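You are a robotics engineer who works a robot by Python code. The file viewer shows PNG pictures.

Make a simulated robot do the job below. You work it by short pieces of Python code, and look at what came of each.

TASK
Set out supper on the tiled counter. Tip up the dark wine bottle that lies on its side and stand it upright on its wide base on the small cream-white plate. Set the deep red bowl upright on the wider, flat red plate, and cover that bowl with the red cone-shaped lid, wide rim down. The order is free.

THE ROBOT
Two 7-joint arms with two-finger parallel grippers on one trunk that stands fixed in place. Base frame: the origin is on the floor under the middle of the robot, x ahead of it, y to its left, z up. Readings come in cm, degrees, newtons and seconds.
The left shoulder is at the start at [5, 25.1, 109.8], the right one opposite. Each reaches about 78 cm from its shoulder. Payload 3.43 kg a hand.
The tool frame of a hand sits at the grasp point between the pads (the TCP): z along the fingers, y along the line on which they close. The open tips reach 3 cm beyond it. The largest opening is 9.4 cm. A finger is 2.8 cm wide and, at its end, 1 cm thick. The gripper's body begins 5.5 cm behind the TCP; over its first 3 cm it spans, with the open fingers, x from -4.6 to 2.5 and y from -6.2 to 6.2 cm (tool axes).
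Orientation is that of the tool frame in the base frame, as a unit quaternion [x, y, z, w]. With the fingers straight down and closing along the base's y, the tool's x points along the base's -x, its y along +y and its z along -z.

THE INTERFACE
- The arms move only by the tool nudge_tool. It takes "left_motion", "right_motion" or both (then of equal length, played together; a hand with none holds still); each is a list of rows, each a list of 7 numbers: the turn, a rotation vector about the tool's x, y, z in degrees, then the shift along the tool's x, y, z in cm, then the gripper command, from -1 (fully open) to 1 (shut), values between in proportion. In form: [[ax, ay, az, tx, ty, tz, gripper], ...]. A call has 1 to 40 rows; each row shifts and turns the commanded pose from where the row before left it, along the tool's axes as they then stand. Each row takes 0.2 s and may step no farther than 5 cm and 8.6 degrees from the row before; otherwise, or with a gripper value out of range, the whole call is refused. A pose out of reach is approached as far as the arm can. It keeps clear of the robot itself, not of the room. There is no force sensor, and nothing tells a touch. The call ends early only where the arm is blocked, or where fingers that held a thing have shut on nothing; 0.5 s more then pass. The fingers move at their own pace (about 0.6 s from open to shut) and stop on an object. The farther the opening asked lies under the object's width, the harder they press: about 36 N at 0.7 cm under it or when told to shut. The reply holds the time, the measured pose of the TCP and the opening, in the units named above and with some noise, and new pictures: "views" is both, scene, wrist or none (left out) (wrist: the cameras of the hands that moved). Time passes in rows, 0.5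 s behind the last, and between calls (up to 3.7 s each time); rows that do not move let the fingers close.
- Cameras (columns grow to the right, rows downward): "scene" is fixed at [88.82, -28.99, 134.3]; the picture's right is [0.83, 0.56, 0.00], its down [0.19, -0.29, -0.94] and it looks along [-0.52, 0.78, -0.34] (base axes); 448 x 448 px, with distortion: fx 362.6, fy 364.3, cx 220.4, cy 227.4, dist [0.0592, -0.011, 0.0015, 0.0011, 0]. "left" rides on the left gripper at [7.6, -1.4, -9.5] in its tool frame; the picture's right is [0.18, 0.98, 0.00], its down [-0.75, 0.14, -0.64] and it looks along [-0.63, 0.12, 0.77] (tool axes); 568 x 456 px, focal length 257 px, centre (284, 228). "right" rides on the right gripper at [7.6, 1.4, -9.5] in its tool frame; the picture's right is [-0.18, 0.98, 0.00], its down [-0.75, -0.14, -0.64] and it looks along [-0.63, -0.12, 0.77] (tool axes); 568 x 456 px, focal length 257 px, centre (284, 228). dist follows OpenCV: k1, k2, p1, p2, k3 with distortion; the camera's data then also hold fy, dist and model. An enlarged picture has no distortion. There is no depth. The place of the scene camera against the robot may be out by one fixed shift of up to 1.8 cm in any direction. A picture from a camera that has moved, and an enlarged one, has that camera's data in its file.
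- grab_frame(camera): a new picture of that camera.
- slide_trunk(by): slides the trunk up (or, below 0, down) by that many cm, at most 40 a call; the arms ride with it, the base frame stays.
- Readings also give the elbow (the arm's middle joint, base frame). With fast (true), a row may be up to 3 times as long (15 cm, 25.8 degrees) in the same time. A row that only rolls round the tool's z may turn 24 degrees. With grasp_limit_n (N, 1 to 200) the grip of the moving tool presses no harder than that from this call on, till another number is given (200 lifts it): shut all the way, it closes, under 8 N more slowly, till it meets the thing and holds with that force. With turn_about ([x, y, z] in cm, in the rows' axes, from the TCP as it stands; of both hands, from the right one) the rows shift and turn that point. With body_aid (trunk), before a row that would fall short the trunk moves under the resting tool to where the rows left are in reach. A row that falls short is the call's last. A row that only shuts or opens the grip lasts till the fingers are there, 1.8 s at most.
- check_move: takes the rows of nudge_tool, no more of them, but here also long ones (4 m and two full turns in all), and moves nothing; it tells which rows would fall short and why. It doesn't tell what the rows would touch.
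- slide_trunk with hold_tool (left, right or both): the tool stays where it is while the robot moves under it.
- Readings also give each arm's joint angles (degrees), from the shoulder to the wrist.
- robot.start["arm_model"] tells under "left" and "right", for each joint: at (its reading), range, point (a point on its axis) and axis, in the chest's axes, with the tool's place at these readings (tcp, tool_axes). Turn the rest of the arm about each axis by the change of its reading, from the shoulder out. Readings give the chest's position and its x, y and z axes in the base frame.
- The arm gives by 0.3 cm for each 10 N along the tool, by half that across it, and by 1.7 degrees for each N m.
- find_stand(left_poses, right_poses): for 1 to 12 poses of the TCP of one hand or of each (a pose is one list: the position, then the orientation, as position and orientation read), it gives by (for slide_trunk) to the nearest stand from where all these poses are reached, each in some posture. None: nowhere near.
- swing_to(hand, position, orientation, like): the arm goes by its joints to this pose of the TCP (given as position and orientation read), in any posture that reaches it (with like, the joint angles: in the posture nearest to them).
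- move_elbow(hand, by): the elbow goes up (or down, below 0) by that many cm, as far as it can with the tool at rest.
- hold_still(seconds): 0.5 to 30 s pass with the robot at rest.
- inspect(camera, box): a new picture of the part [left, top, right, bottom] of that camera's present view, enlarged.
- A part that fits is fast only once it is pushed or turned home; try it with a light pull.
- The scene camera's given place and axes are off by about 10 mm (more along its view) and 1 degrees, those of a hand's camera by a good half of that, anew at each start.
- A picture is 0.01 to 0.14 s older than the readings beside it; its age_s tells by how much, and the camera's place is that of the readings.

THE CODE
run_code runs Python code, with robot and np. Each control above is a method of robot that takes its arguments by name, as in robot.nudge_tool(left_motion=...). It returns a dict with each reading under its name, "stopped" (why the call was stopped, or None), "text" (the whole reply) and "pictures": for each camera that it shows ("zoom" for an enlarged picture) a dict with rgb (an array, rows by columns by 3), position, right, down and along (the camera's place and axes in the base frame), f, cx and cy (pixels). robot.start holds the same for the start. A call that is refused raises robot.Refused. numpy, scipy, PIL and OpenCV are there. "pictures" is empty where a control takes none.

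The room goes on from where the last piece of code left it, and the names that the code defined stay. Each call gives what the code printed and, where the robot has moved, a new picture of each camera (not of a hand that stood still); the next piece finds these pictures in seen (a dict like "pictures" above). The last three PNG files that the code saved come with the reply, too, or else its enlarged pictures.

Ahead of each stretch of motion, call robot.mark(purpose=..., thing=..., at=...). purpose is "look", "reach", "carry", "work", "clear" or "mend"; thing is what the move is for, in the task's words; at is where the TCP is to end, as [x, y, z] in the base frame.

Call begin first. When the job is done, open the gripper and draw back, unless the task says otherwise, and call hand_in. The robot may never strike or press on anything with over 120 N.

Request:
begin()

```text
The code runs in /workdir/runs/start0.
time_s: 0.0
left_position: [21.94, 33.87, 119.08]
left_orientation: [0.0, 1.0, 0.0, 0.001]
left_grip_width: 9.39
left_joint angles: [24.5, 128.3, 19.0, 116.7, -34.6, 107.7, -146.0]
left_elbow: [-1.13, 48.43, 127.73]
right_position: [34.15, 1.4, 122.07]
right_orientation: [0.0, 1.0, 0.0, -0.001]
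right_grip_width: 9.41
right_joint angles: [126.2, 1.0, -73.6, 70.0, 121.5, -115.2, 81.7]
right_elbow: [28.67, -23.59, 127.7]
trunk travel left (down, up): [-31.3, 11.9]
chest position: [0.06, 0.02, 109.83]
chest axes: [[1.0, 0.0, 0.0], [0.0, 1.0, 0.0], [0.0, 0.0, 1.0]]
at 0 s; pictures: scene, right, left
```

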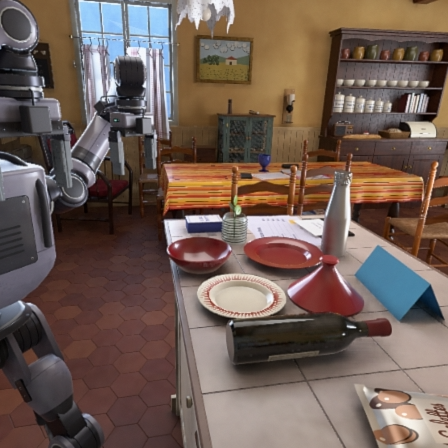

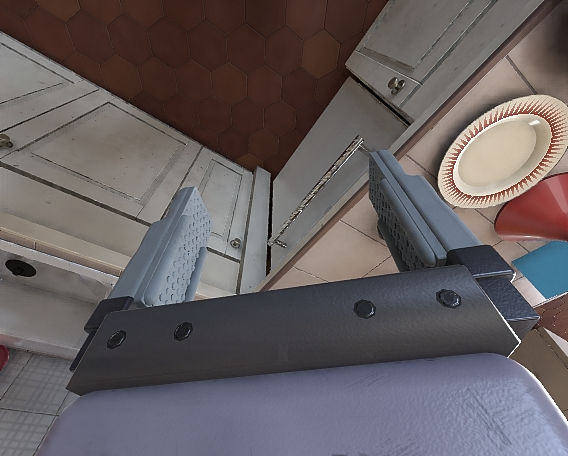

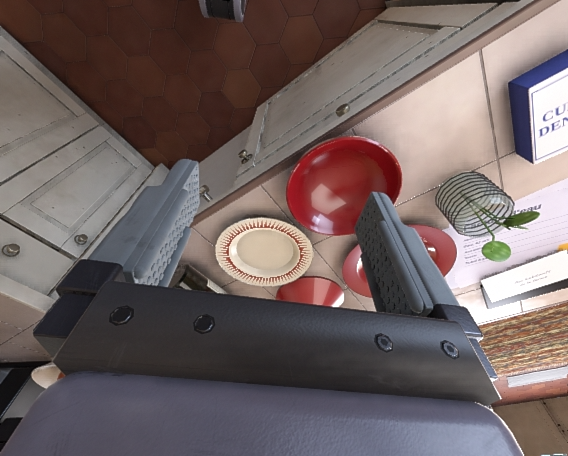

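```python
import json
from PIL import Image
s=robot.start
for k,v in s.items():
    if k not in('pictures',): print(k, v)
for c,p in s['pictures'].items():
    print(c,{k:v for k,v in p.items() if k!='rgb'})
z=robot.inspect(camera='scene',box=[150,150,448,448])
print({k:v for k,v in z['pictures']['zoom'].items() if k!='rgb'}, z['pictures']['zoom']['rgb'].shape)
```

```text
stopped None
text time_s: 0.0
left_position: [21.94, 33.87, 119.08]
left_orientation: [0.0, 1.0, 0.0, 0.001]
left_grip_width: 9.39
left_joint angles: [24.5, 128.3, 19.0, 116.7, -34.6, 107.7, -146.0]
left_elbow: [-1.13, 48.43, 127.73]
right_position: [34.15, 1.4, 122.07]
right_orientation: [0.0, 1.0, 0.0, -0.001]
right_grip_width: 9.41
right_joint angles: [126.2, 1.0, -73.6, 70.0, 121.5, -115.2, 81.7]
right_elbow: [28.67, -23.59, 127.7]
trunk travel left (down, up): [-31.3, 11.9]
chest position: [0.06, 0.02, 109.83]
chest axes: [[1.0, 0.0, 0.0], [0.0, 1.0, 0.0], [0.0, 0.0, 1.0]]
time_s 0.0
left_position [21.94, 33.87, 119.08]
left_orientation [0.0, 1.0, 0.0, 0.001]
left_grip_width 9.39
left_joint angles [24.5, 128.3, 19.0, 116.7, -34.6, 107.7, -146.0]
left_elbow [-1.13, 48.43, 127.73]
right_position [34.15, 1.4, 122.07]
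right_orientation [0.0, 1.0, 0.0, -0.001]
right_grip_width 9.41
right_joint angles [126.2, 1.0, -73.6, 70.0, 121.5, -115.2, 81.7]
right_elbow [28.67, -23.59, 127.7]
trunk travel left (down, up) [-31.3, 11.9]
chest position [0.06, 0.02, 109.83]
chest axes [[1.0, 0.0, 0.0], [0.0, 1.0, 0.0], [0.0, 0.0, 1.0]]
arm_model {'left': {'at': [24.54, 128.31, 18.96, 116.68, -34.61, 107.66, -145.97], 'range': [[-66.0, 170.0], [-23.0, 147.0], [-147.0, 147.0], [2.0, 144.0], [-164.0, 164.0], [-115.0, 115.0], [-172.0, 172.0]], 'point': [[5.0, 18.67, 0.0], [5.0, 25.11, 0.0], [2.7, 32.12, 5.03], [-1.15, 48.06, 18.03], [6.34, 44.38, 22.41], [21.81, 33.95, 28.38], [21.82, 33.95, 22.88]], 'axis': [[0.0, -1.0, 0.0], [0.9097, 0.0, 0.4153], [0.2575, -0.7846, -0.5639], [0.6038, 0.5863, -0.5401], [-0.7897, 0.5323, -0.3049], [0.5587, 0.8294, 0.001], [-0.002, 0.0001, 1.0]], 'slides': [False, False, False, False, False, False, False], 'tcp': [21.85, 33.95, 9.38], 'tool_axes': [[-1.0, -0.0011, -0.002], [-0.0011, 1.0, -0.0001], [0.002, -0.0001, -1.0]]}, 'right': {'at': [126.18, 0.97, -73.57, 70.02, 121.53, -115.16, 81.66], 'range': [[-66.0, 170.0], [-23.0, 147.0], [-147.0, 147.0], [2.0, 144.0], [-164.0, 164.0], [-115.0, 115.0], [-172.0, 172.0]], 'point': [[5.0, -18.67, 0.0], [5.0, -25.11, 0.0], [12.21, -25.26, 5.27], [28.71, -23.7, 18.04], [31.54, -16.13, 22.91], [34.11, 1.41, 31.23], [34.11, 1.41, 25.73]], 'axis': [[0.0, -1.0, 0.0], [0.5903, 0.0, -0.8072], [0.807, -0.0169, 0.5903], [-0.5701, -0.2827, 0.7714], [0.1311, 0.8956, 0.4252], [0.9894, -0.145, 0.0001], [0.0001, -0.0001, -1.0]], 'slides': [False, False, False, False, False, False, False], 'tcp': [34.11, 1.41, 12.23], 'tool_axes': [[-1.0, 0.0, -0.0001], [0.0, 1.0, -0.0001], [0.0001, -0.0001, -1.0]]}}
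scene {'position': array([ 88.82, -28.99, 134.3 ]), 'right': array([0.8304, 0.5571, 0.    ]), 'down': array([ 0.1916, -0.2856, -0.939 ]), 'along': array([-0.5231,  0.7798, -0.344 ]), 'f': 362.6, 'cx': 220.4, 'cy': 227.4, 'fy': 364.3, 'dist': array([ 0.0592, -0.011 ,  0.0015,  0.0011,  0.    ]), 'model': 'radial', 'age_s': 0.097}
right {'position': array([ 26.37,   2.79, 131.56]), 'right': array([0.1841, 0.9829, 0.    ]), 'down': array([ 0.7535, -0.1411,  0.642 ]), 'along': array([ 0.631 , -0.1182, -0.7666]), 'f': 256.9, 'cx': 284.0, 'cy': 228.0, 'age_s': 0.091}
left {'position': array([ 14.23,  32.67, 128.65]), 'right': array([-1.850e-01,  9.827e-01, -2.000e-04]), 'down': array([0.7534, 0.1419, 0.6421]), 'along': array([ 0.631 ,  0.1187, -0.7667]), 'f': 256.9, 'cx': 284.0, 'cy': 228.0, 'age_s': 0.078}
{'position': array([ 88.82, -28.99, 134.3 ]), 'right': array([0.8304, 0.5571, 0.    ]), 'down': array([ 0.1916, -0.2856, -0.939 ]), 'along': array([-0.5231,  0.7798, -0.344 ]), 'f': 555.5, 'cx': 107.4, 'cy': 118.4, 'age_s': 0.097} (448, 448, 3)
at 0 s; pictures: 002_zoom.png
```

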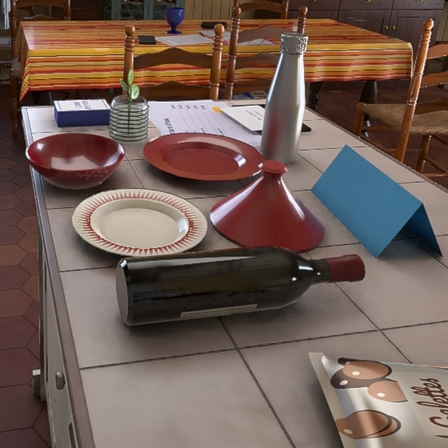

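```python
import cv2, os
print(os.getcwd())
Z={}
def zoom(name,cam,box,scale=2):
    z=robot.inspect(camera=cam,box=box)['pictures']['zoom']
    Z[name]=z
    im=Image.fromarray(z['rgb']); im=im.resize((im.width*scale,im.height*scale),Image.BICUBIC); im.save(name+'.png')
    print(name,z['rgb'].shape,z['f'],z['cx'],z['cy'])
zoom('s_bowl','scene',[160,205,250,295])
zoom('s_lid','scene',[280,240,370,330])
zoom('s_bottle','scene',[220,250,400,430])
```

```text
/workdir/runs/start0
s_bowl (448, 448, 3) 1806.6 300.5 112.3
s_lid (448, 448, 3) 1826.2 -297.5 -62.3
s_bottle (448, 448, 3) 916.0 1.1 -53.9
at 0 s; pictures: s_bowl.png, s_lid.png, s_bottle.png
```

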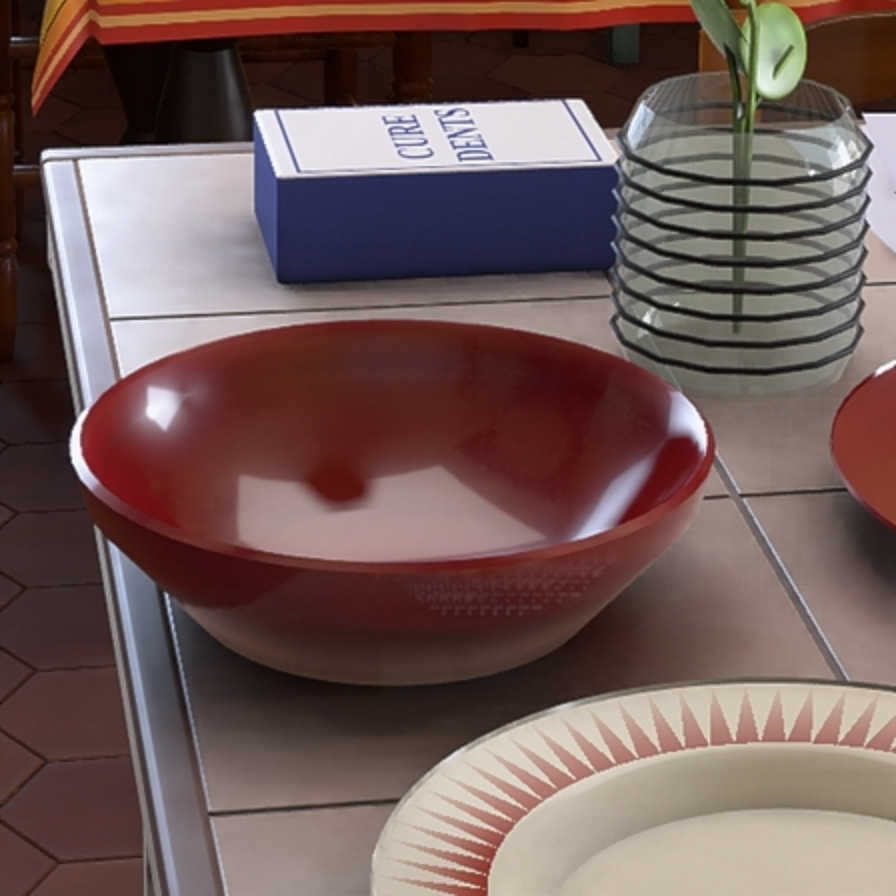

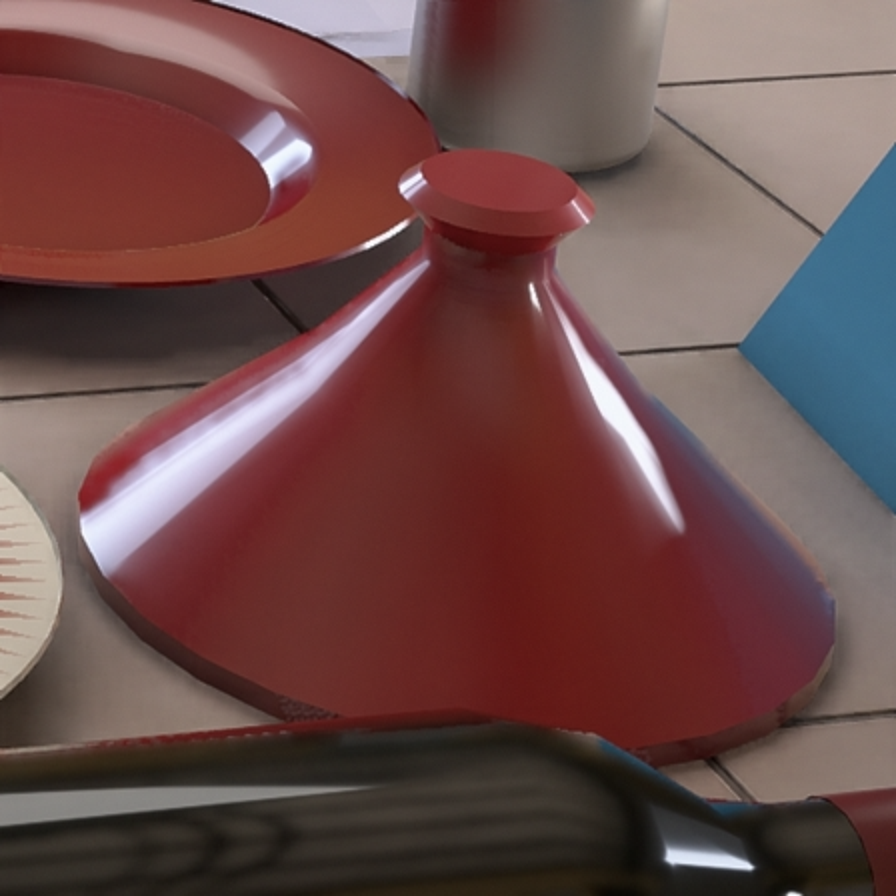

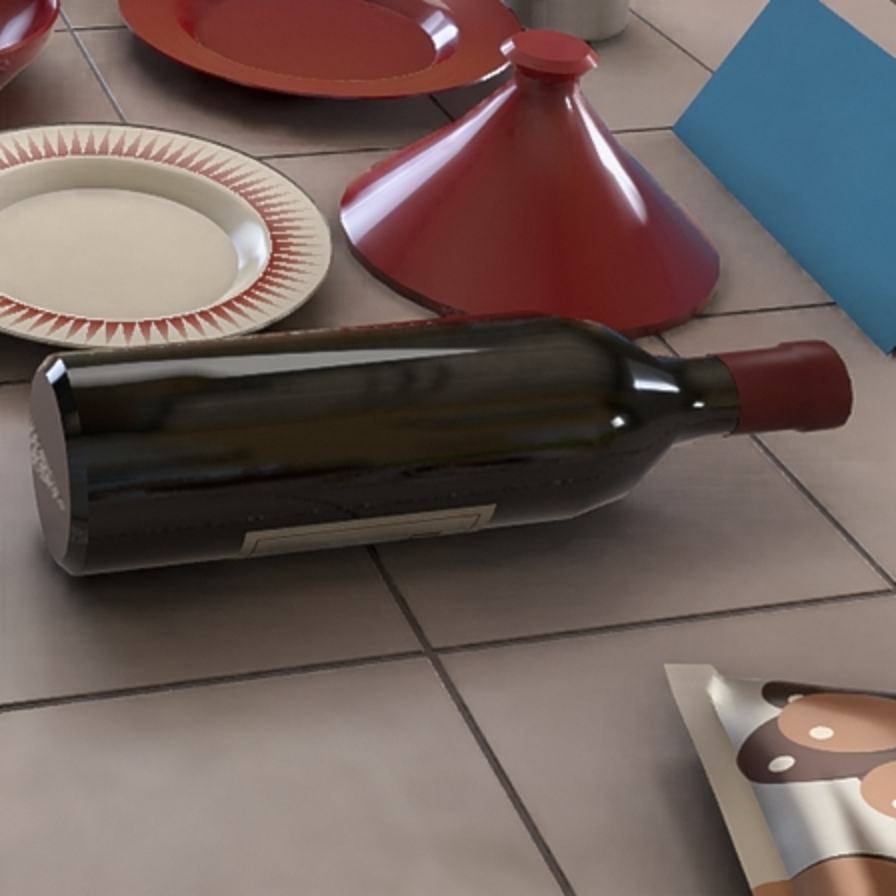

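```python
zoom('l_all','left',[200,110,470,326],2)
zoom('r_all','right',[368,70,568,270],2)
zoom('s_plates','scene',[190,210,330,350],2)
```

```text
l_all (456, 568, 3) 540.4 176.7 249.0
r_all (456, 568, 3) 585.6 -79.5 360.2
s_plates (448, 448, 3) 1166.3 97.6 57.1
at 0 s; pictures: l_all.png, r_all.png, s_plates.png
```

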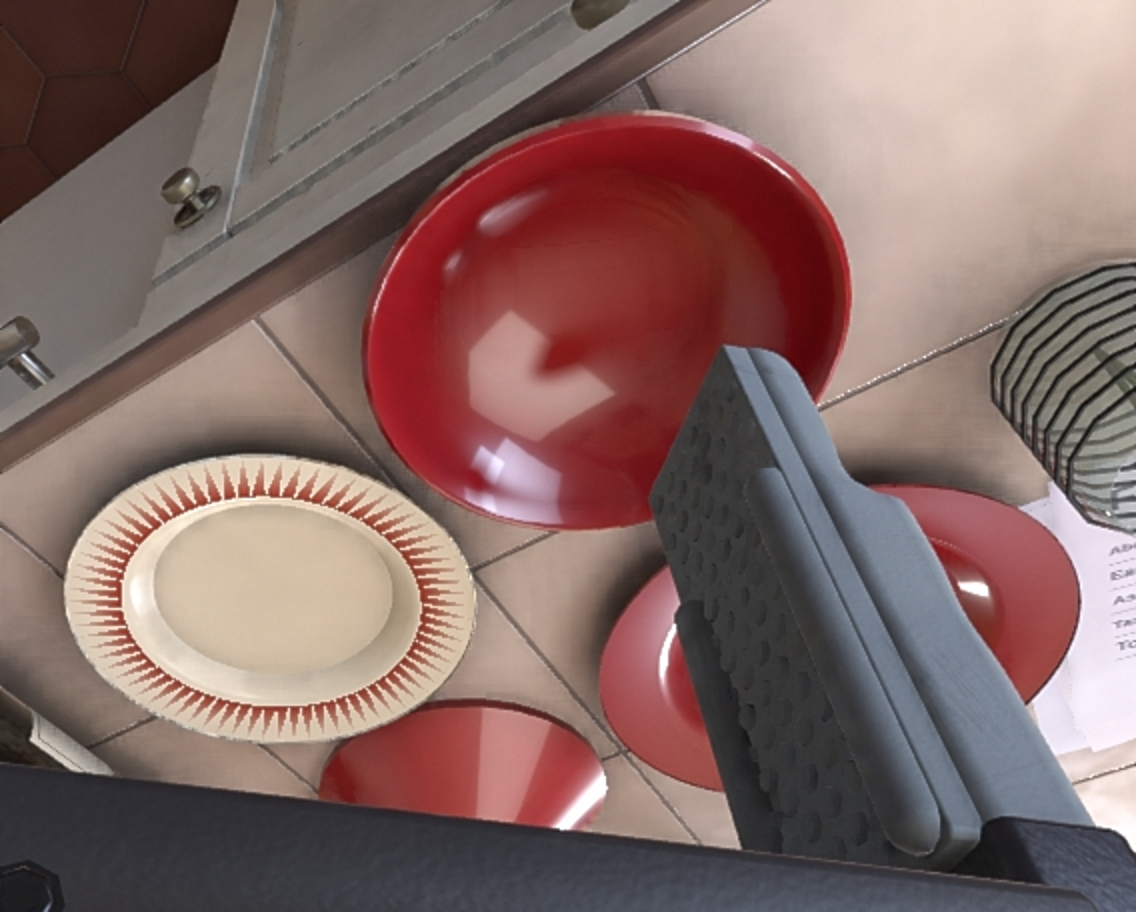

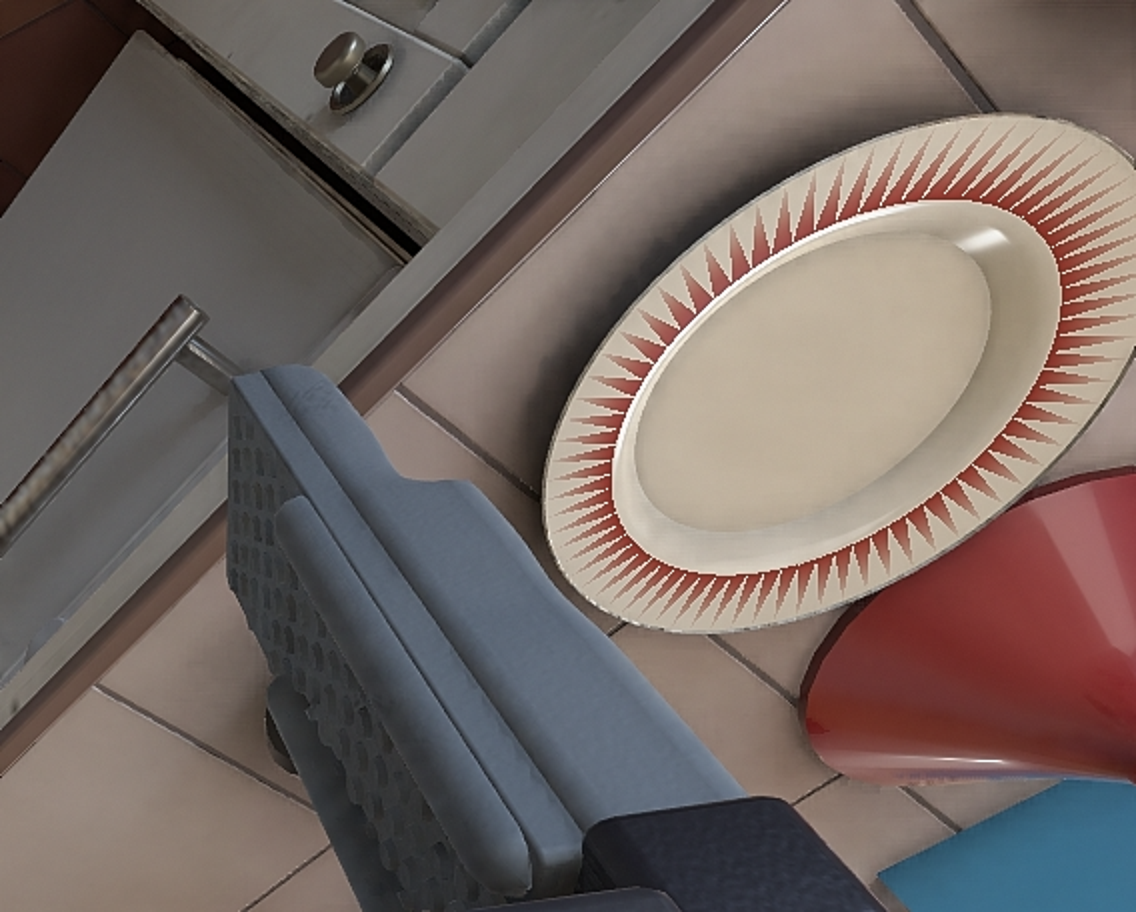

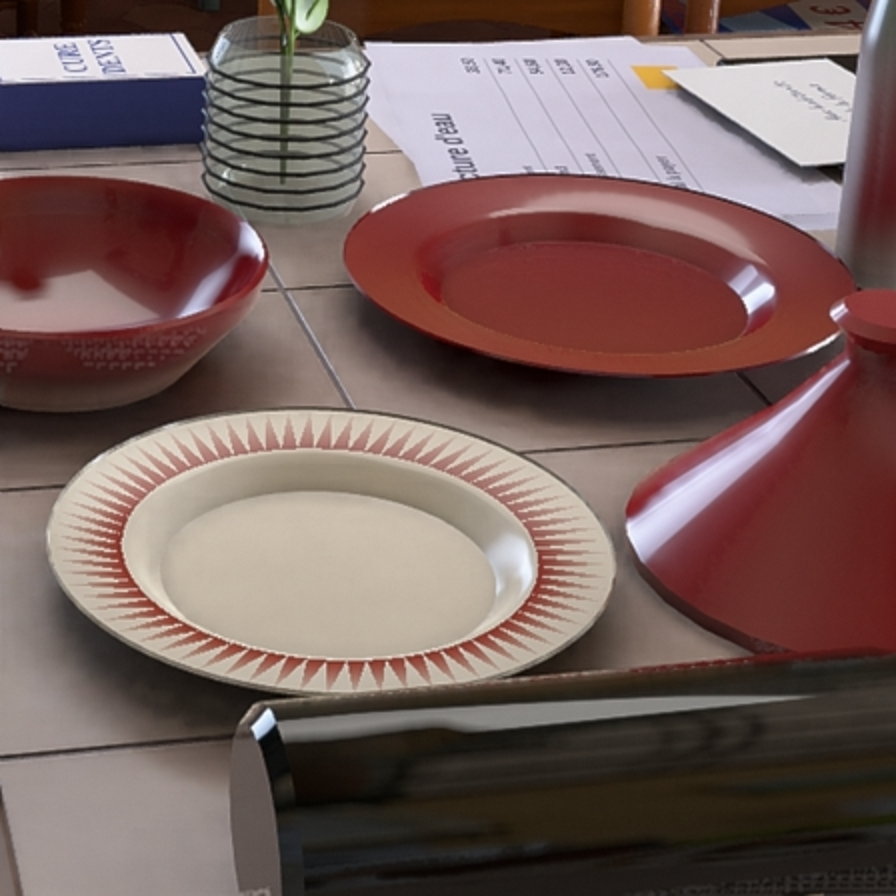

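```python
from scipy.optimize import least_squares
from scipy.spatial.transform import Rotation as Rot
def ray(p,u,v,sc=2):
    u=u/sc; v=v/sc
    d=np.array(p['along'])+(u-p['cx'])/p['f']*np.array(p['right'])+(v-p['cy'])/p.get('fy',p['f'])*np.array(p['down'])
    return np.array(p['position'],float), d/np.linalg.norm(d)
def onz(p,u,v,z,sc=2):
    o,d=ray(p,u,v,sc); return o+d*(z-o[2])/d[2]
def proj(p,X,sc=2):
    X=np.atleast_2d(X)-np.array(p['position'])
    zc=X@p['along']
    return np.stack([p['cx']+p['f']*(X@p['right'])/zc, p['cy']+p.get('fy',p['f'])*(X@p['down'])/zc],1)*sc
def tri(rs):
    A=np.zeros((3,3));b=np.zeros(3)
    for o,d in rs:
        M=np.eye(3)-np.outer(d,d);A+=M;b+=M@o
    X=np.linalg.solve(A,b)
    return X,[np.linalg.norm(np.cross(X-o,d)) for o,d in rs]
def fitc(obs,x0,zfix=None):
    def res(x):
        r=[]
        for n,pts in obs.items():
            for u,v in pts:
                P=onz(Z[n],u,v,x[2] if zfix is None else zfix); r.append(np.hypot(P[0]-x[0],P[1]-x[1])-x[3])
        return r
    s=least_squares(res,x0); return s.x.round(2), np.round(s.fun,2)
cream={'l_all':[(65,590),(250,454),(476,600),(290,742),(130,487),(400,493),(130,698),(420,703)],
 'r_all':[(542,500),(1010,113),(690,633),(800,170),(620,318),(1020,502),(860,598)],
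 's_plates':[(46,535),(320,408),(615,575),(130,437),(520,455),(130,650),(550,655)]}
bowl={'l_all':[(363,350),(640,111),(852,280),(580,530),(440,187),(430,487),(790,165)],
 's_bowl':[(70,455),(400,320),(716,440),(380,570),(180,347),(620,360)]}
redp={'l_all':[(599,680),(1081,595),(900,484),(720,790),(667,565),(1027,703)],
 's_plates':[(343,255),(550,173),(660,377),(800,228),(450,342),(800,357)]}
print(fitc(cream,[45,30,92,9]))
print(fitc(bowl,[30,40,95,8]))
print(fitc(redp,[45,50,92,10]))
for n in cream: 
    for z in (92,94,96): print(n,z,fitc({n:cream[n]},[45,30,z,9],z)[0])
```

```text
(array([52.22, 35.14, 91.35, 10.03]), array([-0.62, -0.97,  0.56,  1.13, -1.05, -0.46,  0.32,  1.22, -0.1 ,
        0.49, -0.58,  0.52,  0.26, -0.38, -0.67,  0.65, -0.46, -0.29,
        0.58, -0.94,  0.67,  0.11]))
(array([33.15, 44.8 , 94.4 ,  8.73]), array([-0.64, -0.49,  0.74,  0.95, -0.81,  0.24,  0.01,  0.81, -0.37,
       -0.4 ,  0.23,  0.78, -1.06]))
(array([50.47, 63.92, 91.  , 11.72]), array([-0.38,  0.57, -1.02,  1.02, -1.09,  1.47,  1.36, -0.49,  0.15,
       -2.  ,  0.72, -0.32]))
l_all 92 [52.47 35.81 92.    9.92]
l_all 94 [50.39 35.64 94.    9.38]
l_all 96 [48.3  35.47 96.84  8.83]
r_all 92 [ 51.23  34.57 198.67   9.81]
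r_all 94 [49.98 32.96 94.    9.31]
r_all 96 [48.72 31.36 94.34  8.81]
s_plates 92 [52.47 33.46 92.    9.96]
s_plates 94 [54.19 30.5  87.22  9.49]
s_plates 96 [55.91 27.55 95.99  9.02]
at 0 s; pictures: none, as the robot has not moved
```

```python
zoom('s_lgrip','scene',[90,100,170,180],2)
zoom('s_rgrip','scene',[0,100,100,200],2)
zoom('l_wide','left',[0,0,568,456],2)
```

```text
s_lgrip (448, 448, 3) 2045.5 730.5 711.9
s_rgrip (448, 448, 3) 1648.0 986.8 570.6
l_wide (456, 568, 3) 256.9 284.0 228.0
at 0 s; pictures: s_lgrip.png, s_rgrip.png, l_wide.png
```

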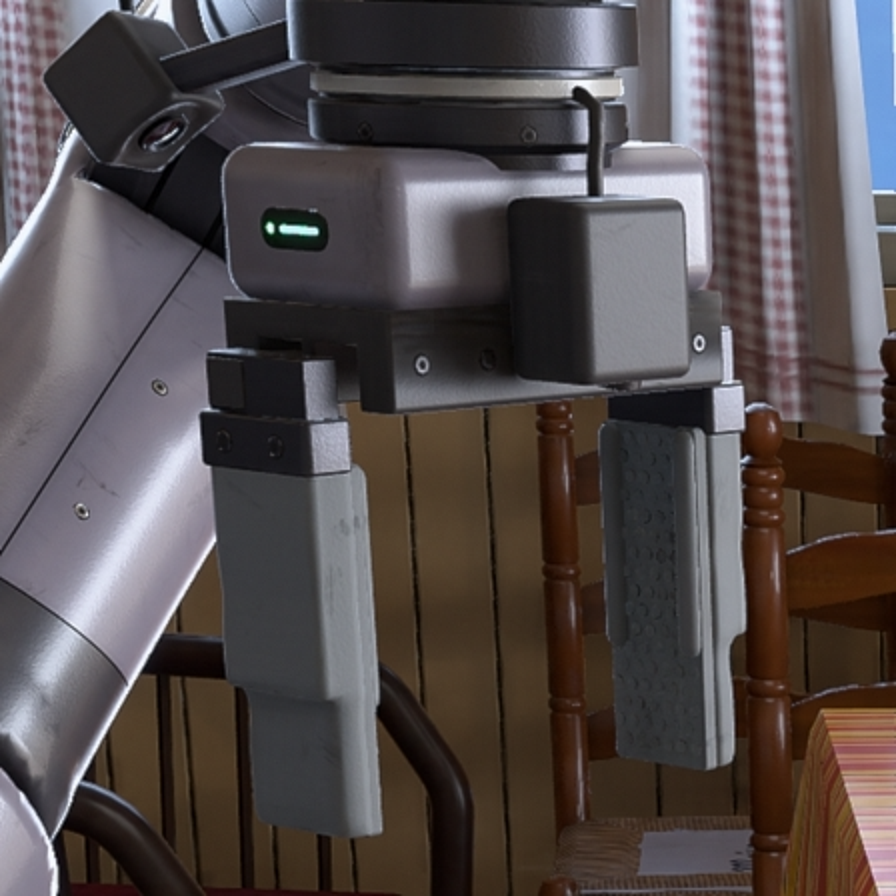

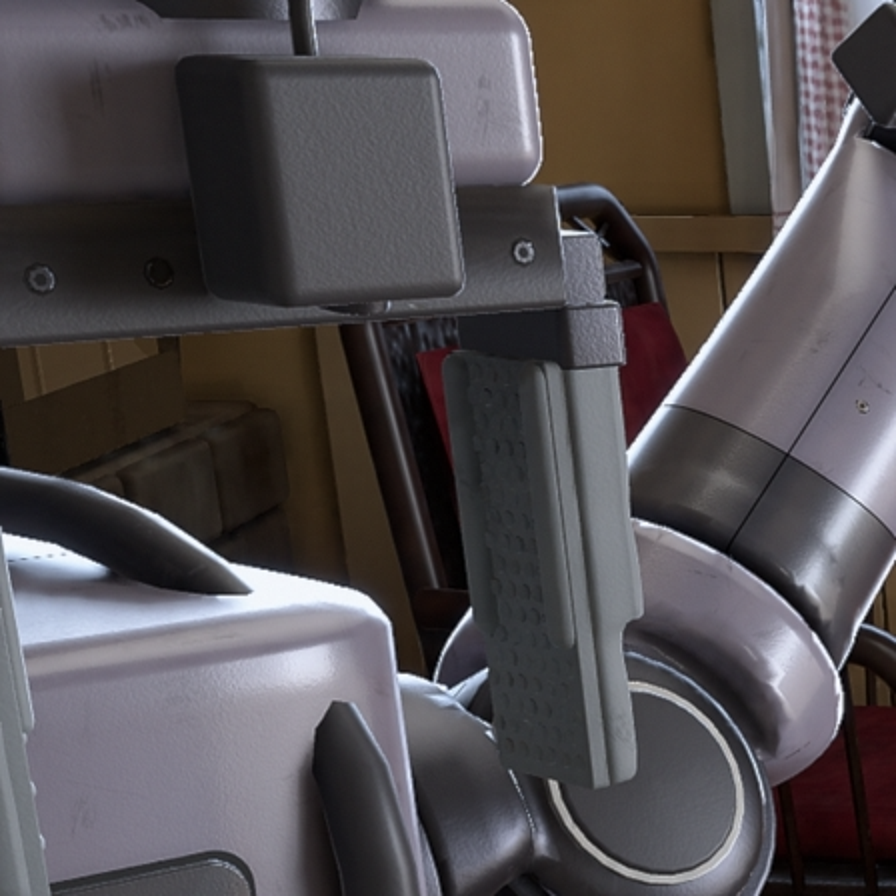

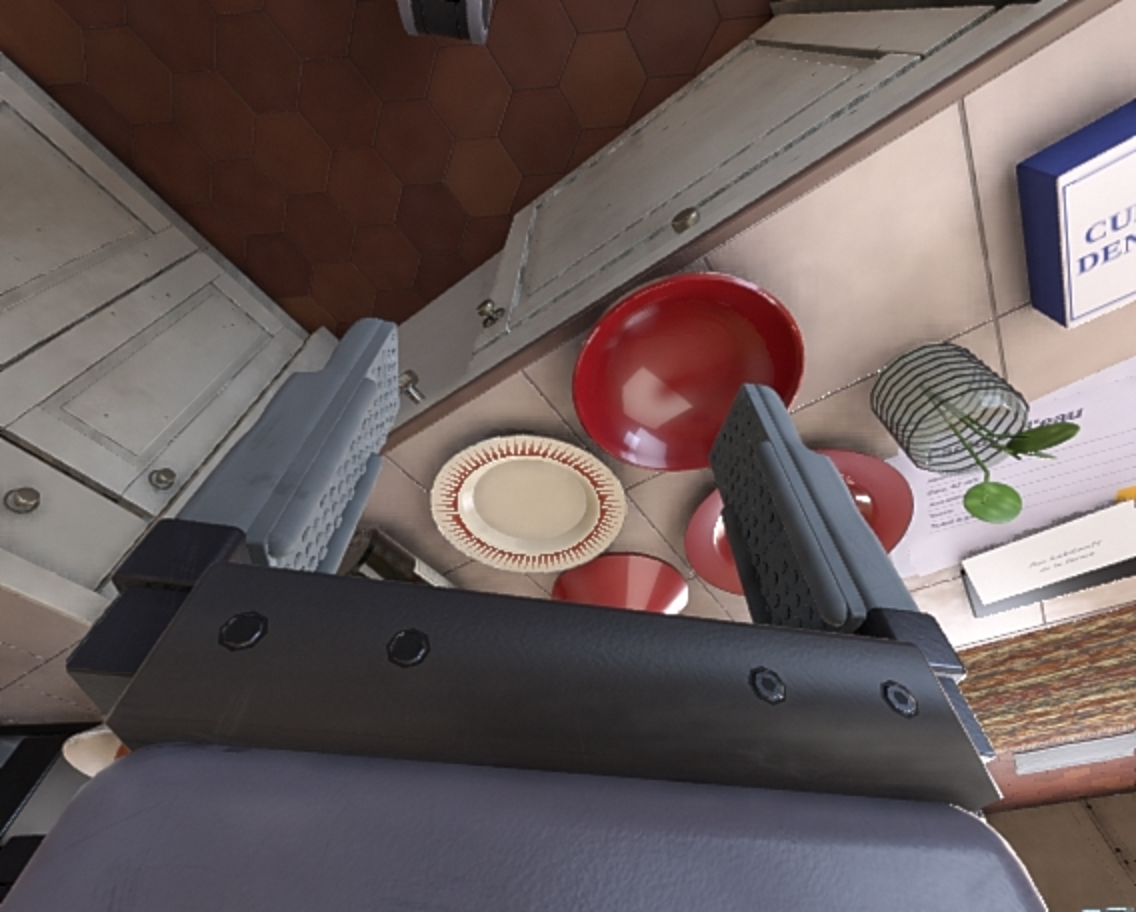

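```python
def pose(r,h): return np.array(r[h+'_position'],float), Rot.from_quat(r[h+'_orientation'])
for h,n in (('left','s_lgrip'),('right','s_rgrip'),('left','l_all'),('left','l_wide'),('right','r_all')):
    P,R=pose(s,h)
    pts=np.array([[1.15,4.7,3],[-1.15,4.7,3],[1.15,-4.7,3],[-1.15,-4.7,3]])
    print(n,proj(Z[n],P+R.apply(pts)).round(0).tolist(), Z[n]['position'], Z[n]['along'])
zoom('r_wide','right',[0,0,568,456],2)
zoom('s_mid','scene',[160,200,300,340],2)
zoom('s_low','scene',[170,300,318,448],2)
```

```text
s_lgrip [[645.0, 765.0], [718.0, 776.0], [331.0, 836.0], [406.0, 848.0]] [ 88.82 -28.99 134.3 ] [-0.5231  0.7798 -0.344 ]
s_rgrip [[544.0, 799.0], [619.0, 816.0], [35.0, 915.0], [109.0, 938.0]] [ 88.82 -28.99 134.3 ] [-0.5231  0.7798 -0.344 ]
l_all [[696.0, 327.0], [636.0, 460.0], [-23.0, 205.0], [-17.0, 360.0]] [ 14.23  32.67 128.65] [ 0.631   0.1187 -0.7667]
l_wide [[731.0, 375.0], [702.0, 438.0], [389.0, 317.0], [392.0, 391.0]] [ 14.23  32.67 128.65] [ 0.631   0.1187 -0.7667]
r_all [[233.0, 414.0], [228.0, 581.0], [-545.0, 545.0], [-478.0, 688.0]] [ 26.37   2.79 131.56] [ 0.631  -0.1182 -0.7666]
r_wide (456, 568, 3) 256.9 284.0 228.0
s_mid (448, 448, 3) 1163.0 193.4 89.1
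s_low (448, 448, 3) 1104.6 152.9 -212.4
at 0 s; pictures: r_wide.png, s_mid.png, s_low.png
```

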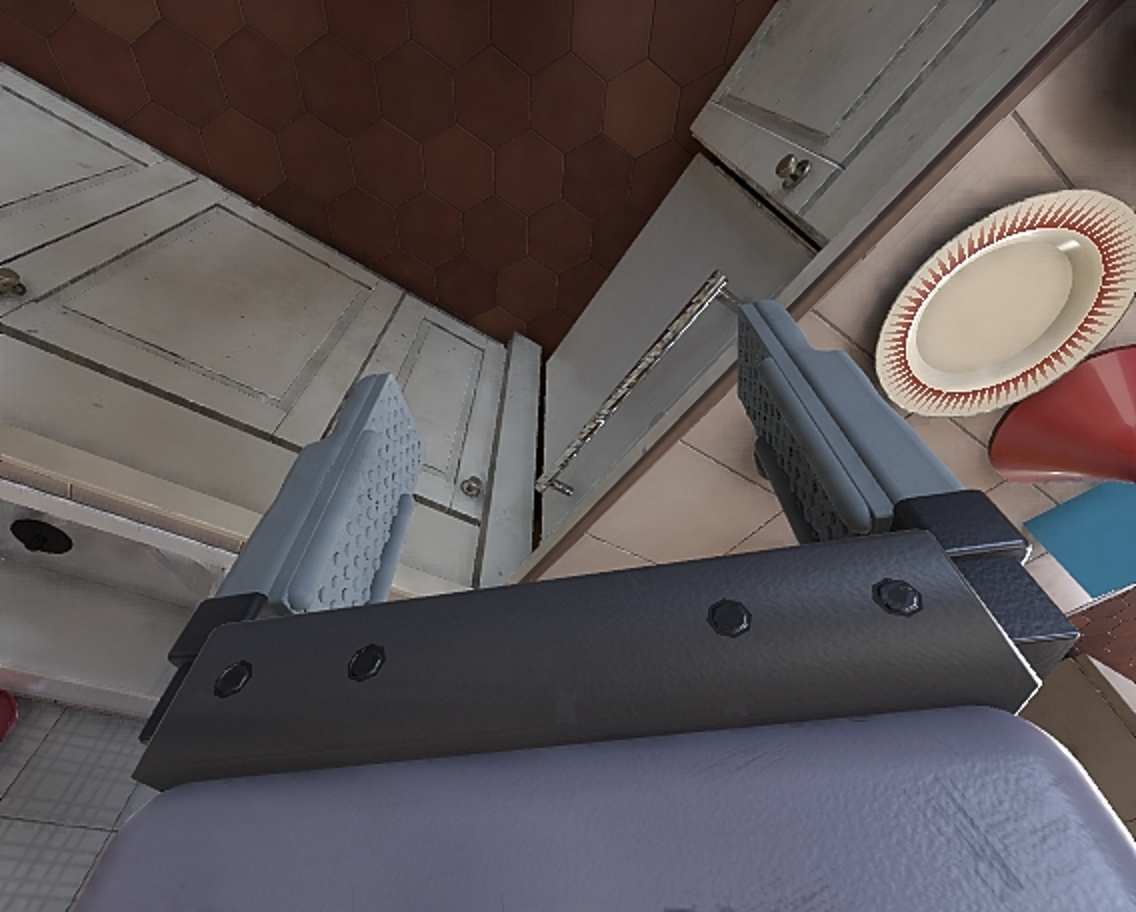

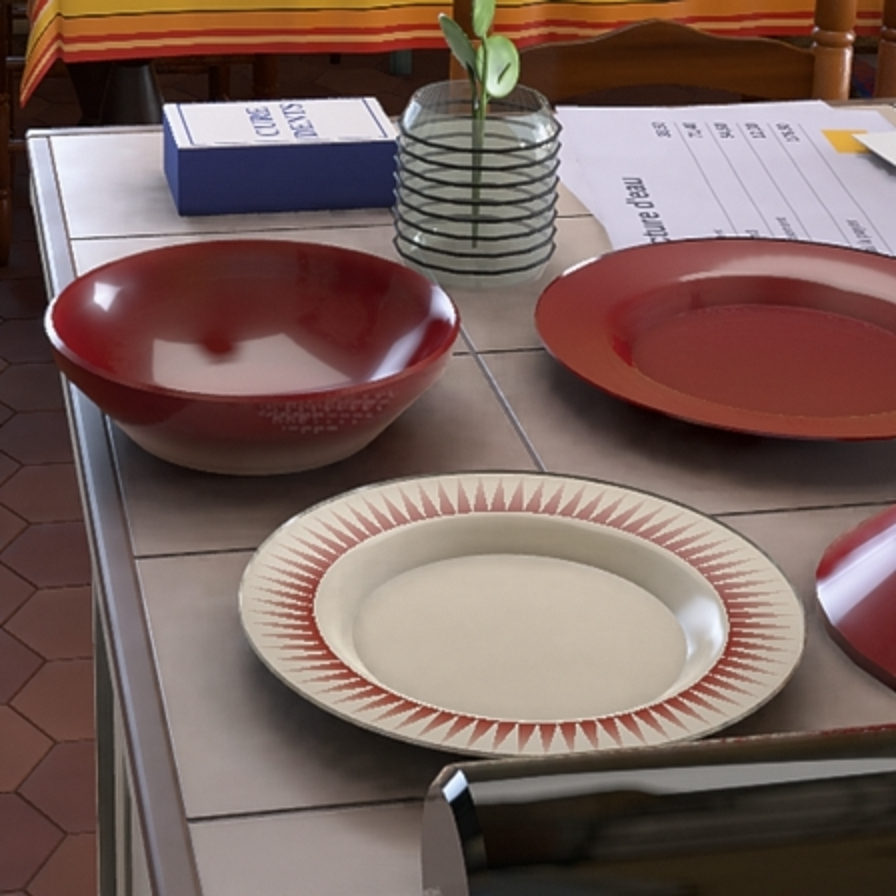

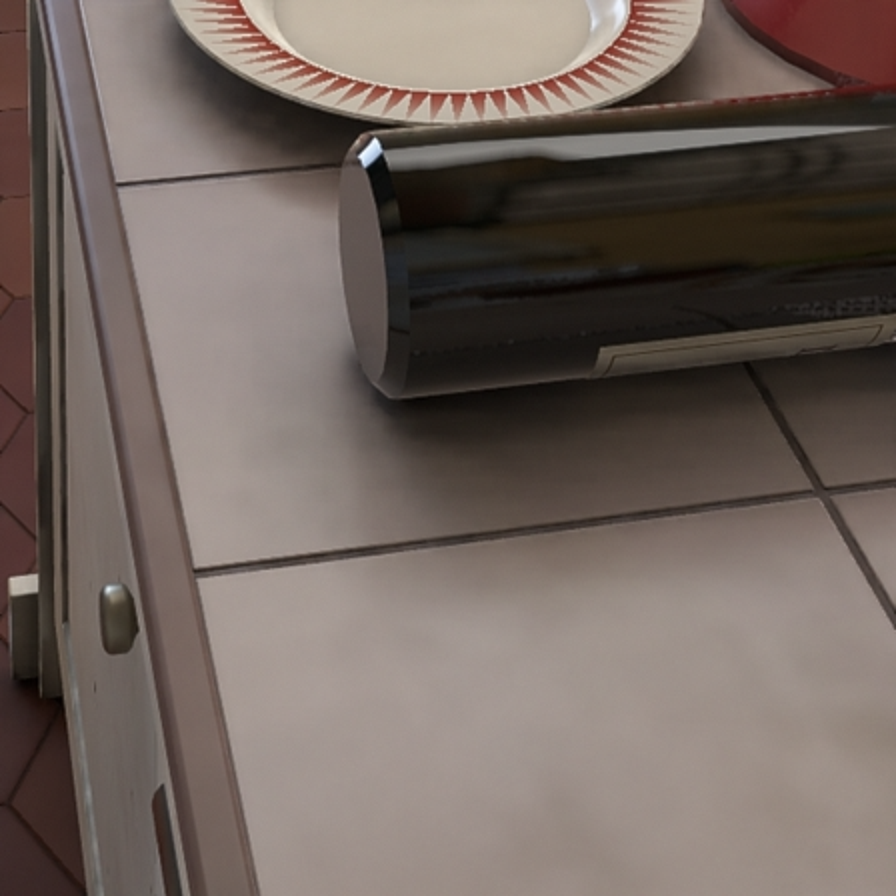

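```python
CAM={'s':'scene','l':'left','r':'right'}
def corr(p,d):
    M=np.stack([p['right'],p['down'],p['along']],1)
    U,_,Vt=np.linalg.svd(M); M=U@Vt
    M2=M@Rot.from_rotvec(np.radians(d[3:6])).as_matrix()
    q=dict(p); q['position']=np.array(p['position'])+M@d[:3]; q['right'],q['down'],q['along']=M2.T
    return q
tile={'E1':{'l_all':(256,319),'s_mid':(135,558),'r_wide':(1014,111)},
'E2':{'r_all':(398,387),'s_mid':(188,820),'s_low':(117,185)},
'E3':{'r_all':(95,686),'s_low':(196,572)},
'Em1':{'l_wide':(961,98),'s_bowl':(110,319)}}
free={'knob':{'s_low':(117,619),'l_all':(180,185),'r_all':(339,59)}}
PL=(np.array([21.9,33.92,119.14]),Rot.from_quat(s['left_orientation'])); PR=(np.array([34.1,1.4,122.06]),Rot.from_quat(s['right_orientation']))
def toolfromcam(p,h):
    # tool pose consistent with the picture's own camera data
    sg=1 if h=='left' else -1
    p0=s['pictures'][h]; P0,R0=pose(s,h)
    M0=np.stack([p0['right'],p0['down'],p0['along']],1); M=np.stack([p['right'],p['down'],p['along']],1)
    Rc=R0.inv()*Rot.from_matrix(M0); tc=R0.inv().apply(p0['position']-P0)
    R=Rot.from_matrix(M)*Rc.inv(); return np.array(p['position'])-R.apply(tc),R
fing=[('l_all',PL,1,4.7,(724,346)),('l_all',PL,-1,4.7,(650,497)),('l_wide',PL,1,-4.7,(397,322)),('l_wide',PL,-1,-4.7,(399,410)),
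('r_all',PR,1,4.7,(230,378)),('r_all',PR,-1,4.7,(227,582)),('r_wide',PR,1,-4.7,(392,373)),('r_wide',PR,-1,-4.7,(426,448)),
('s_lgrip',PL,1,4.7,(617,757)),('s_lgrip',PL,-1,4.7,(709,770)),('s_lgrip',PL,-1,-4.7,(383,834)),('s_rgrip',PR,1,4.7,(498,766)),('s_rgrip',PR,-1,4.7,(593,787))]
circ={'cream':(cream,[52,35,92,10]),'bowl':(bowl,[33,45,95,8.7]),'redp':(redp,[50,63,92,11.7])}
cream['s_mid']=[(238,598),(805,640)]
def bundle(verbose=True):
    x0=[0]*18+[1.3,3.0,90]
    idx={}
    for k,o in tile.items():
        n=list(o)[0]; idx[k]=len(x0); x0+=list(onz(Z[n],*o[n],90)[:2])
    for k,o in free.items():
        idx[k]=len(x0); x0+=list(tri([ray(Z[n],*o[n]) for n in o])[0])
    for k,(o,g) in circ.items():
        idx[k]=len(x0); x0+=g
    off={'s':0,'l':6,'r':12}
    def res(x,lab=False):
        C={n:corr(Z[n],x[off[n[0]]:off[n[0]]+6]) for n in Z}
        r=[];L=[]
        def add(l,v):
            v=np.atleast_1d(v); r.extend(v); L.append((l,np.round(v,1)))
        add('ps',x[0:6]/np.array([1.1,1.1,1.4,.7,.7,.7]))
        add('pl',x[6:12]/np.array([.4,.4,.5,.45,.45,.45])); add('pr',x[12:18]/np.array([.4,.4,.5,.45,.45,.45]))
        add('w',[(x[18]-1.3)/.1,(x[19]-3)/.08])
        def sig(n): return max(1.5,2*Z[n]['f']*0.0015)
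        for k,o in tile.items():
            X=[*x[idx[k]:idx[k]+2],x[20]]
            for n,uv in o.items(): add(k+n,(proj(C[n],X)[0]-uv)/sig(n))
        for k,o in free.items():
            X=x[idx[k]:idx[k]+3]
            for n,uv in o.items(): add(k+n,(proj(C[n],X)[0]-uv)/sig(n)/1.5)
        for n,(P,R),sx,y,uv in fing:
            add('f'+n,(proj(C[n],P+R.apply([sx*x[18],y,x[19]]))[0]-uv)/sig(n)/(1 if n[0]=='s' else 3))
        for k,(o,g) in circ.items():
            c=x[idx[k]:idx[k]+4]
            for n,pts in o.items():
                add(k+n,[ (np.hypot(*(onz(C[n],u,v,c[2])-c[:3])[:2])-c[3])/(0.2 if n[0]=='s' else 0.12) for u,v in pts])
        return L if lab else np.array(r)
    so=least_squares(res,np.array(x0,float),loss='soft_l1')
    x=so.x; sd=np.sqrt(np.diag(np.linalg.inv(so.jac.T@so.jac)))
    if verbose:
        for l in res(x,True): print(*l)
    print('cam',x[:18].reshape(3,6).round(2)); print('w,tip,zc',x[18:21].round(2),sd[18:21].round(2))
    for k,i in idx.items():
        m=2 if k in tile else 3 if k in free else 4
        print(k,x[i:i+m].round(2),sd[i:i+m].round(2))
    global D,ZC,BX
    D={c:x[o:o+6] for c,o in off.items()}; ZC=x[20]; BX={k:x[i:i+4] for k,i in idx.items()}
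def C(n): return corr(Z[n],D[n[0]])
bundle()
```

```text
ps [-0.4  0.4  0.7  0.8  0.9 -1.6]
pl [-0.2 -1.  -0.3 -0.3 -1.3 -0.5]
pr [ 0.  -0.   0.4 -0.4  0.2  2.5]
w [ 0.6 -0.1]
E1l_all [-0.2 -0.6]
E1s_mid [ 0.4 -0.1]
E1r_wide [0.4 0.5]
E2r_all [0.1 0.1]
E2s_mid [-0.1  0.1]
E2s_low [-0.1  0.1]
E3r_all [0.2 0.1]
E3s_low [-0.1  0.1]
Em1l_wide [-0.1 -0.1]
Em1s_bowl [ 0.3 -0.2]
knobs_low [0.2 0. ]
knobl_all [-0.1  0.1]
knobr_all [ 0.  -0.2]
fl_all [-0.4 -0.3]
fl_all [-0.1  0.3]
fl_wide [0.9 0.6]
fl_wide [ 1.  -0.1]
fr_all [-0.1  0.1]
fr_all [-0.1 -0.3]
fr_wide [-0.5 -0.1]
fr_wide [ 0.1 -0.1]
fs_lgrip [-0.3 -0.5]
fs_lgrip [-1.  -0.3]
fs_lgrip [ 0.5 -0.3]
fs_rgrip [0.4 0.1]
fs_rgrip [-0.3  0.3]
creaml_all [-0.4 -0.1 -0.1 -0.4 -0.2 -0.5 -0.  -0.3]
creamr_all [ 0.  -0.3 -0.3  0.5  0.3  1.2 -0.1]
creams_plates [-0.1  0.1  0.3  1.1 -0.1  0.8  0.2]
creams_mid [-0.1  0.3]
bowll_all [-0.7  0.3  0.2  0.1  0.3  0.2 -0.6]
bowls_bowl [-0.1 -0.3  0.7 -0.2  0.8 -0.8]
redpl_all [ 0.1 -0.2 -0.1 -0.4 -0.1 -0.1]
redps_plates [ 0.4  0.5  0.2  0.1 -0.2  0.6]
cam [[-0.45  0.46  0.98  0.53  0.66 -1.12]
 [-0.07 -0.39 -0.16 -0.12 -0.59 -0.22]
 [ 0.02 -0.02  0.18 -0.18  0.07  1.14]]
w,tip,zc [ 1.36  2.99 89.85] [0.03 0.08 0.25]
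E1 [37.17 32.33] [0.18 0.16]
E2 [49.22 20.21] [0.24 0.15]
E3 [61.34  8.12] [0.35 0.16]
Em1 [12.96 56.56] [0.22 0.25]
knob [44.28 26.3  63.72] [0.31 0.25 0.49]
cream [52.39 35.16 91.86 10.  ] [0.24 0.21 0.25 0.07]
bowl [33.25 44.94 94.7   8.78] [0.15 0.18 0.21 0.07]
redp [50.07 63.2  92.   11.49] [0.22 0.38 0.28 0.1 ]
at 0 s; pictures: none, as the robot has not moved
```

```python
def fit1(n,pts,z):
    P=np.array([onz(C(n),u,v,z) for u,v in pts])
    so=least_squares(lambda x:np.hypot(P[:,0]-x[0],P[:,1]-x[1])-x[2],[*P[:,:2].mean(0),5]); return so.x.round(2),so.fun.round(2)
print('lid bottom',fit1('s_lid',[(82,560),(100,598),(145,643),(205,682),(280,716),(680,762),(760,742),(812,705),(833,660)],ZC))
for z in (98,99,100,101,102): print(z,'knob top',fit1('s_lid',[(421,172),(580,190),(495,150),(510,211),(450,154),(550,166),(450,200)],z)[0])
print('steel',fit1('s_lid',[(655,130),(635,160),(570,173),(445,150)],ZC))
print('bowl foot',fit1('s_bowl',[(250,660),(390,686),(530,660),(310,679),(470,678)],ZC))
for z in (90.2,90.5,90.8):
    print(z,'cream well',fit1('s_plates',[(161,570),(320,491),(497,590),(230,502),(430,513),(200,628),(460,637)],z)[0],
     fit1('l_all',[(154,585),(270,503),(394,592),(285,672)],z)[0],fit1('r_all',[(635,450),(905,232),(991,300),(735,531)],z)[0])
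    print('red well',fit1('s_plates',[(440,290),(560,241),(749,315),(700,272),(490,252)],z))
print('card',[onz(C('s_bottle'),*p,ZC).round(1) for p in [(673,127),(890,355)]], onz(C('r_wide'),1024,523,ZC))
zoom('s_right','scene',[300,160,448,330],2)
zoom('s_vase','scene',[195,180,275,260],2)
zoom('s_neck','scene',[330,295,400,365],2)
```

```text
lid bottom (array([67.37, 48.68,  8.7 ]), array([-0.03,  0.05,  0.03, -0.01, -0.06, -0.05,  0.09,  0.04, -0.07]))
98 knob top [66.31 52.7   1.81]
99 knob top [66.92 50.41  1.76]
100 knob top [67.53 48.12  1.71]
101 knob top [68.14 45.83  1.66]
102 knob top [68.75 43.54  1.61]
steel (array([60.45, 76.31,  3.89]), array([ 0.02, -0.06,  0.05, -0.02]))
bowl foot (array([33.39, 44.77,  5.37]), array([-0.01, -0.  ,  0.01,  0.02, -0.02]))
90.2 cream well [52.26 35.51  5.99] [52.51 35.22  5.97] [52.49 35.26  5.94]
red well (array([49.96, 63.1 ,  6.93]), array([-0.01,  0.18,  0.09, -0.17, -0.09]))
90.5 cream well [52.51 35.07  5.95] [52.21 35.2   5.92] [52.3  35.02  5.9 ]
red well (array([50.23, 62.47,  6.88]), array([-0.01,  0.18,  0.09, -0.17, -0.09]))
90.8 cream well [52.75 34.63  5.91] [51.9  35.17  5.88] [52.11 34.79  5.86]
red well (array([50.49, 61.83,  6.83]), array([-0.01,  0.18,  0.09, -0.17, -0.09]))
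card [array([70. , 64.8, 89.8]), array([83.3, 48.2, 89.8])] [82.87352751 48.27405763 89.84821723]
s_right (448, 448, 3) 966.6 -150.3 178.1
s_vase (448, 448, 3) 2033.2 142.4 265.3
s_neck (448, 448, 3) 2359.8 -701.9 -429.9
at 0 s; pictures: s_right.png, s_vase.png, s_neck.png
```

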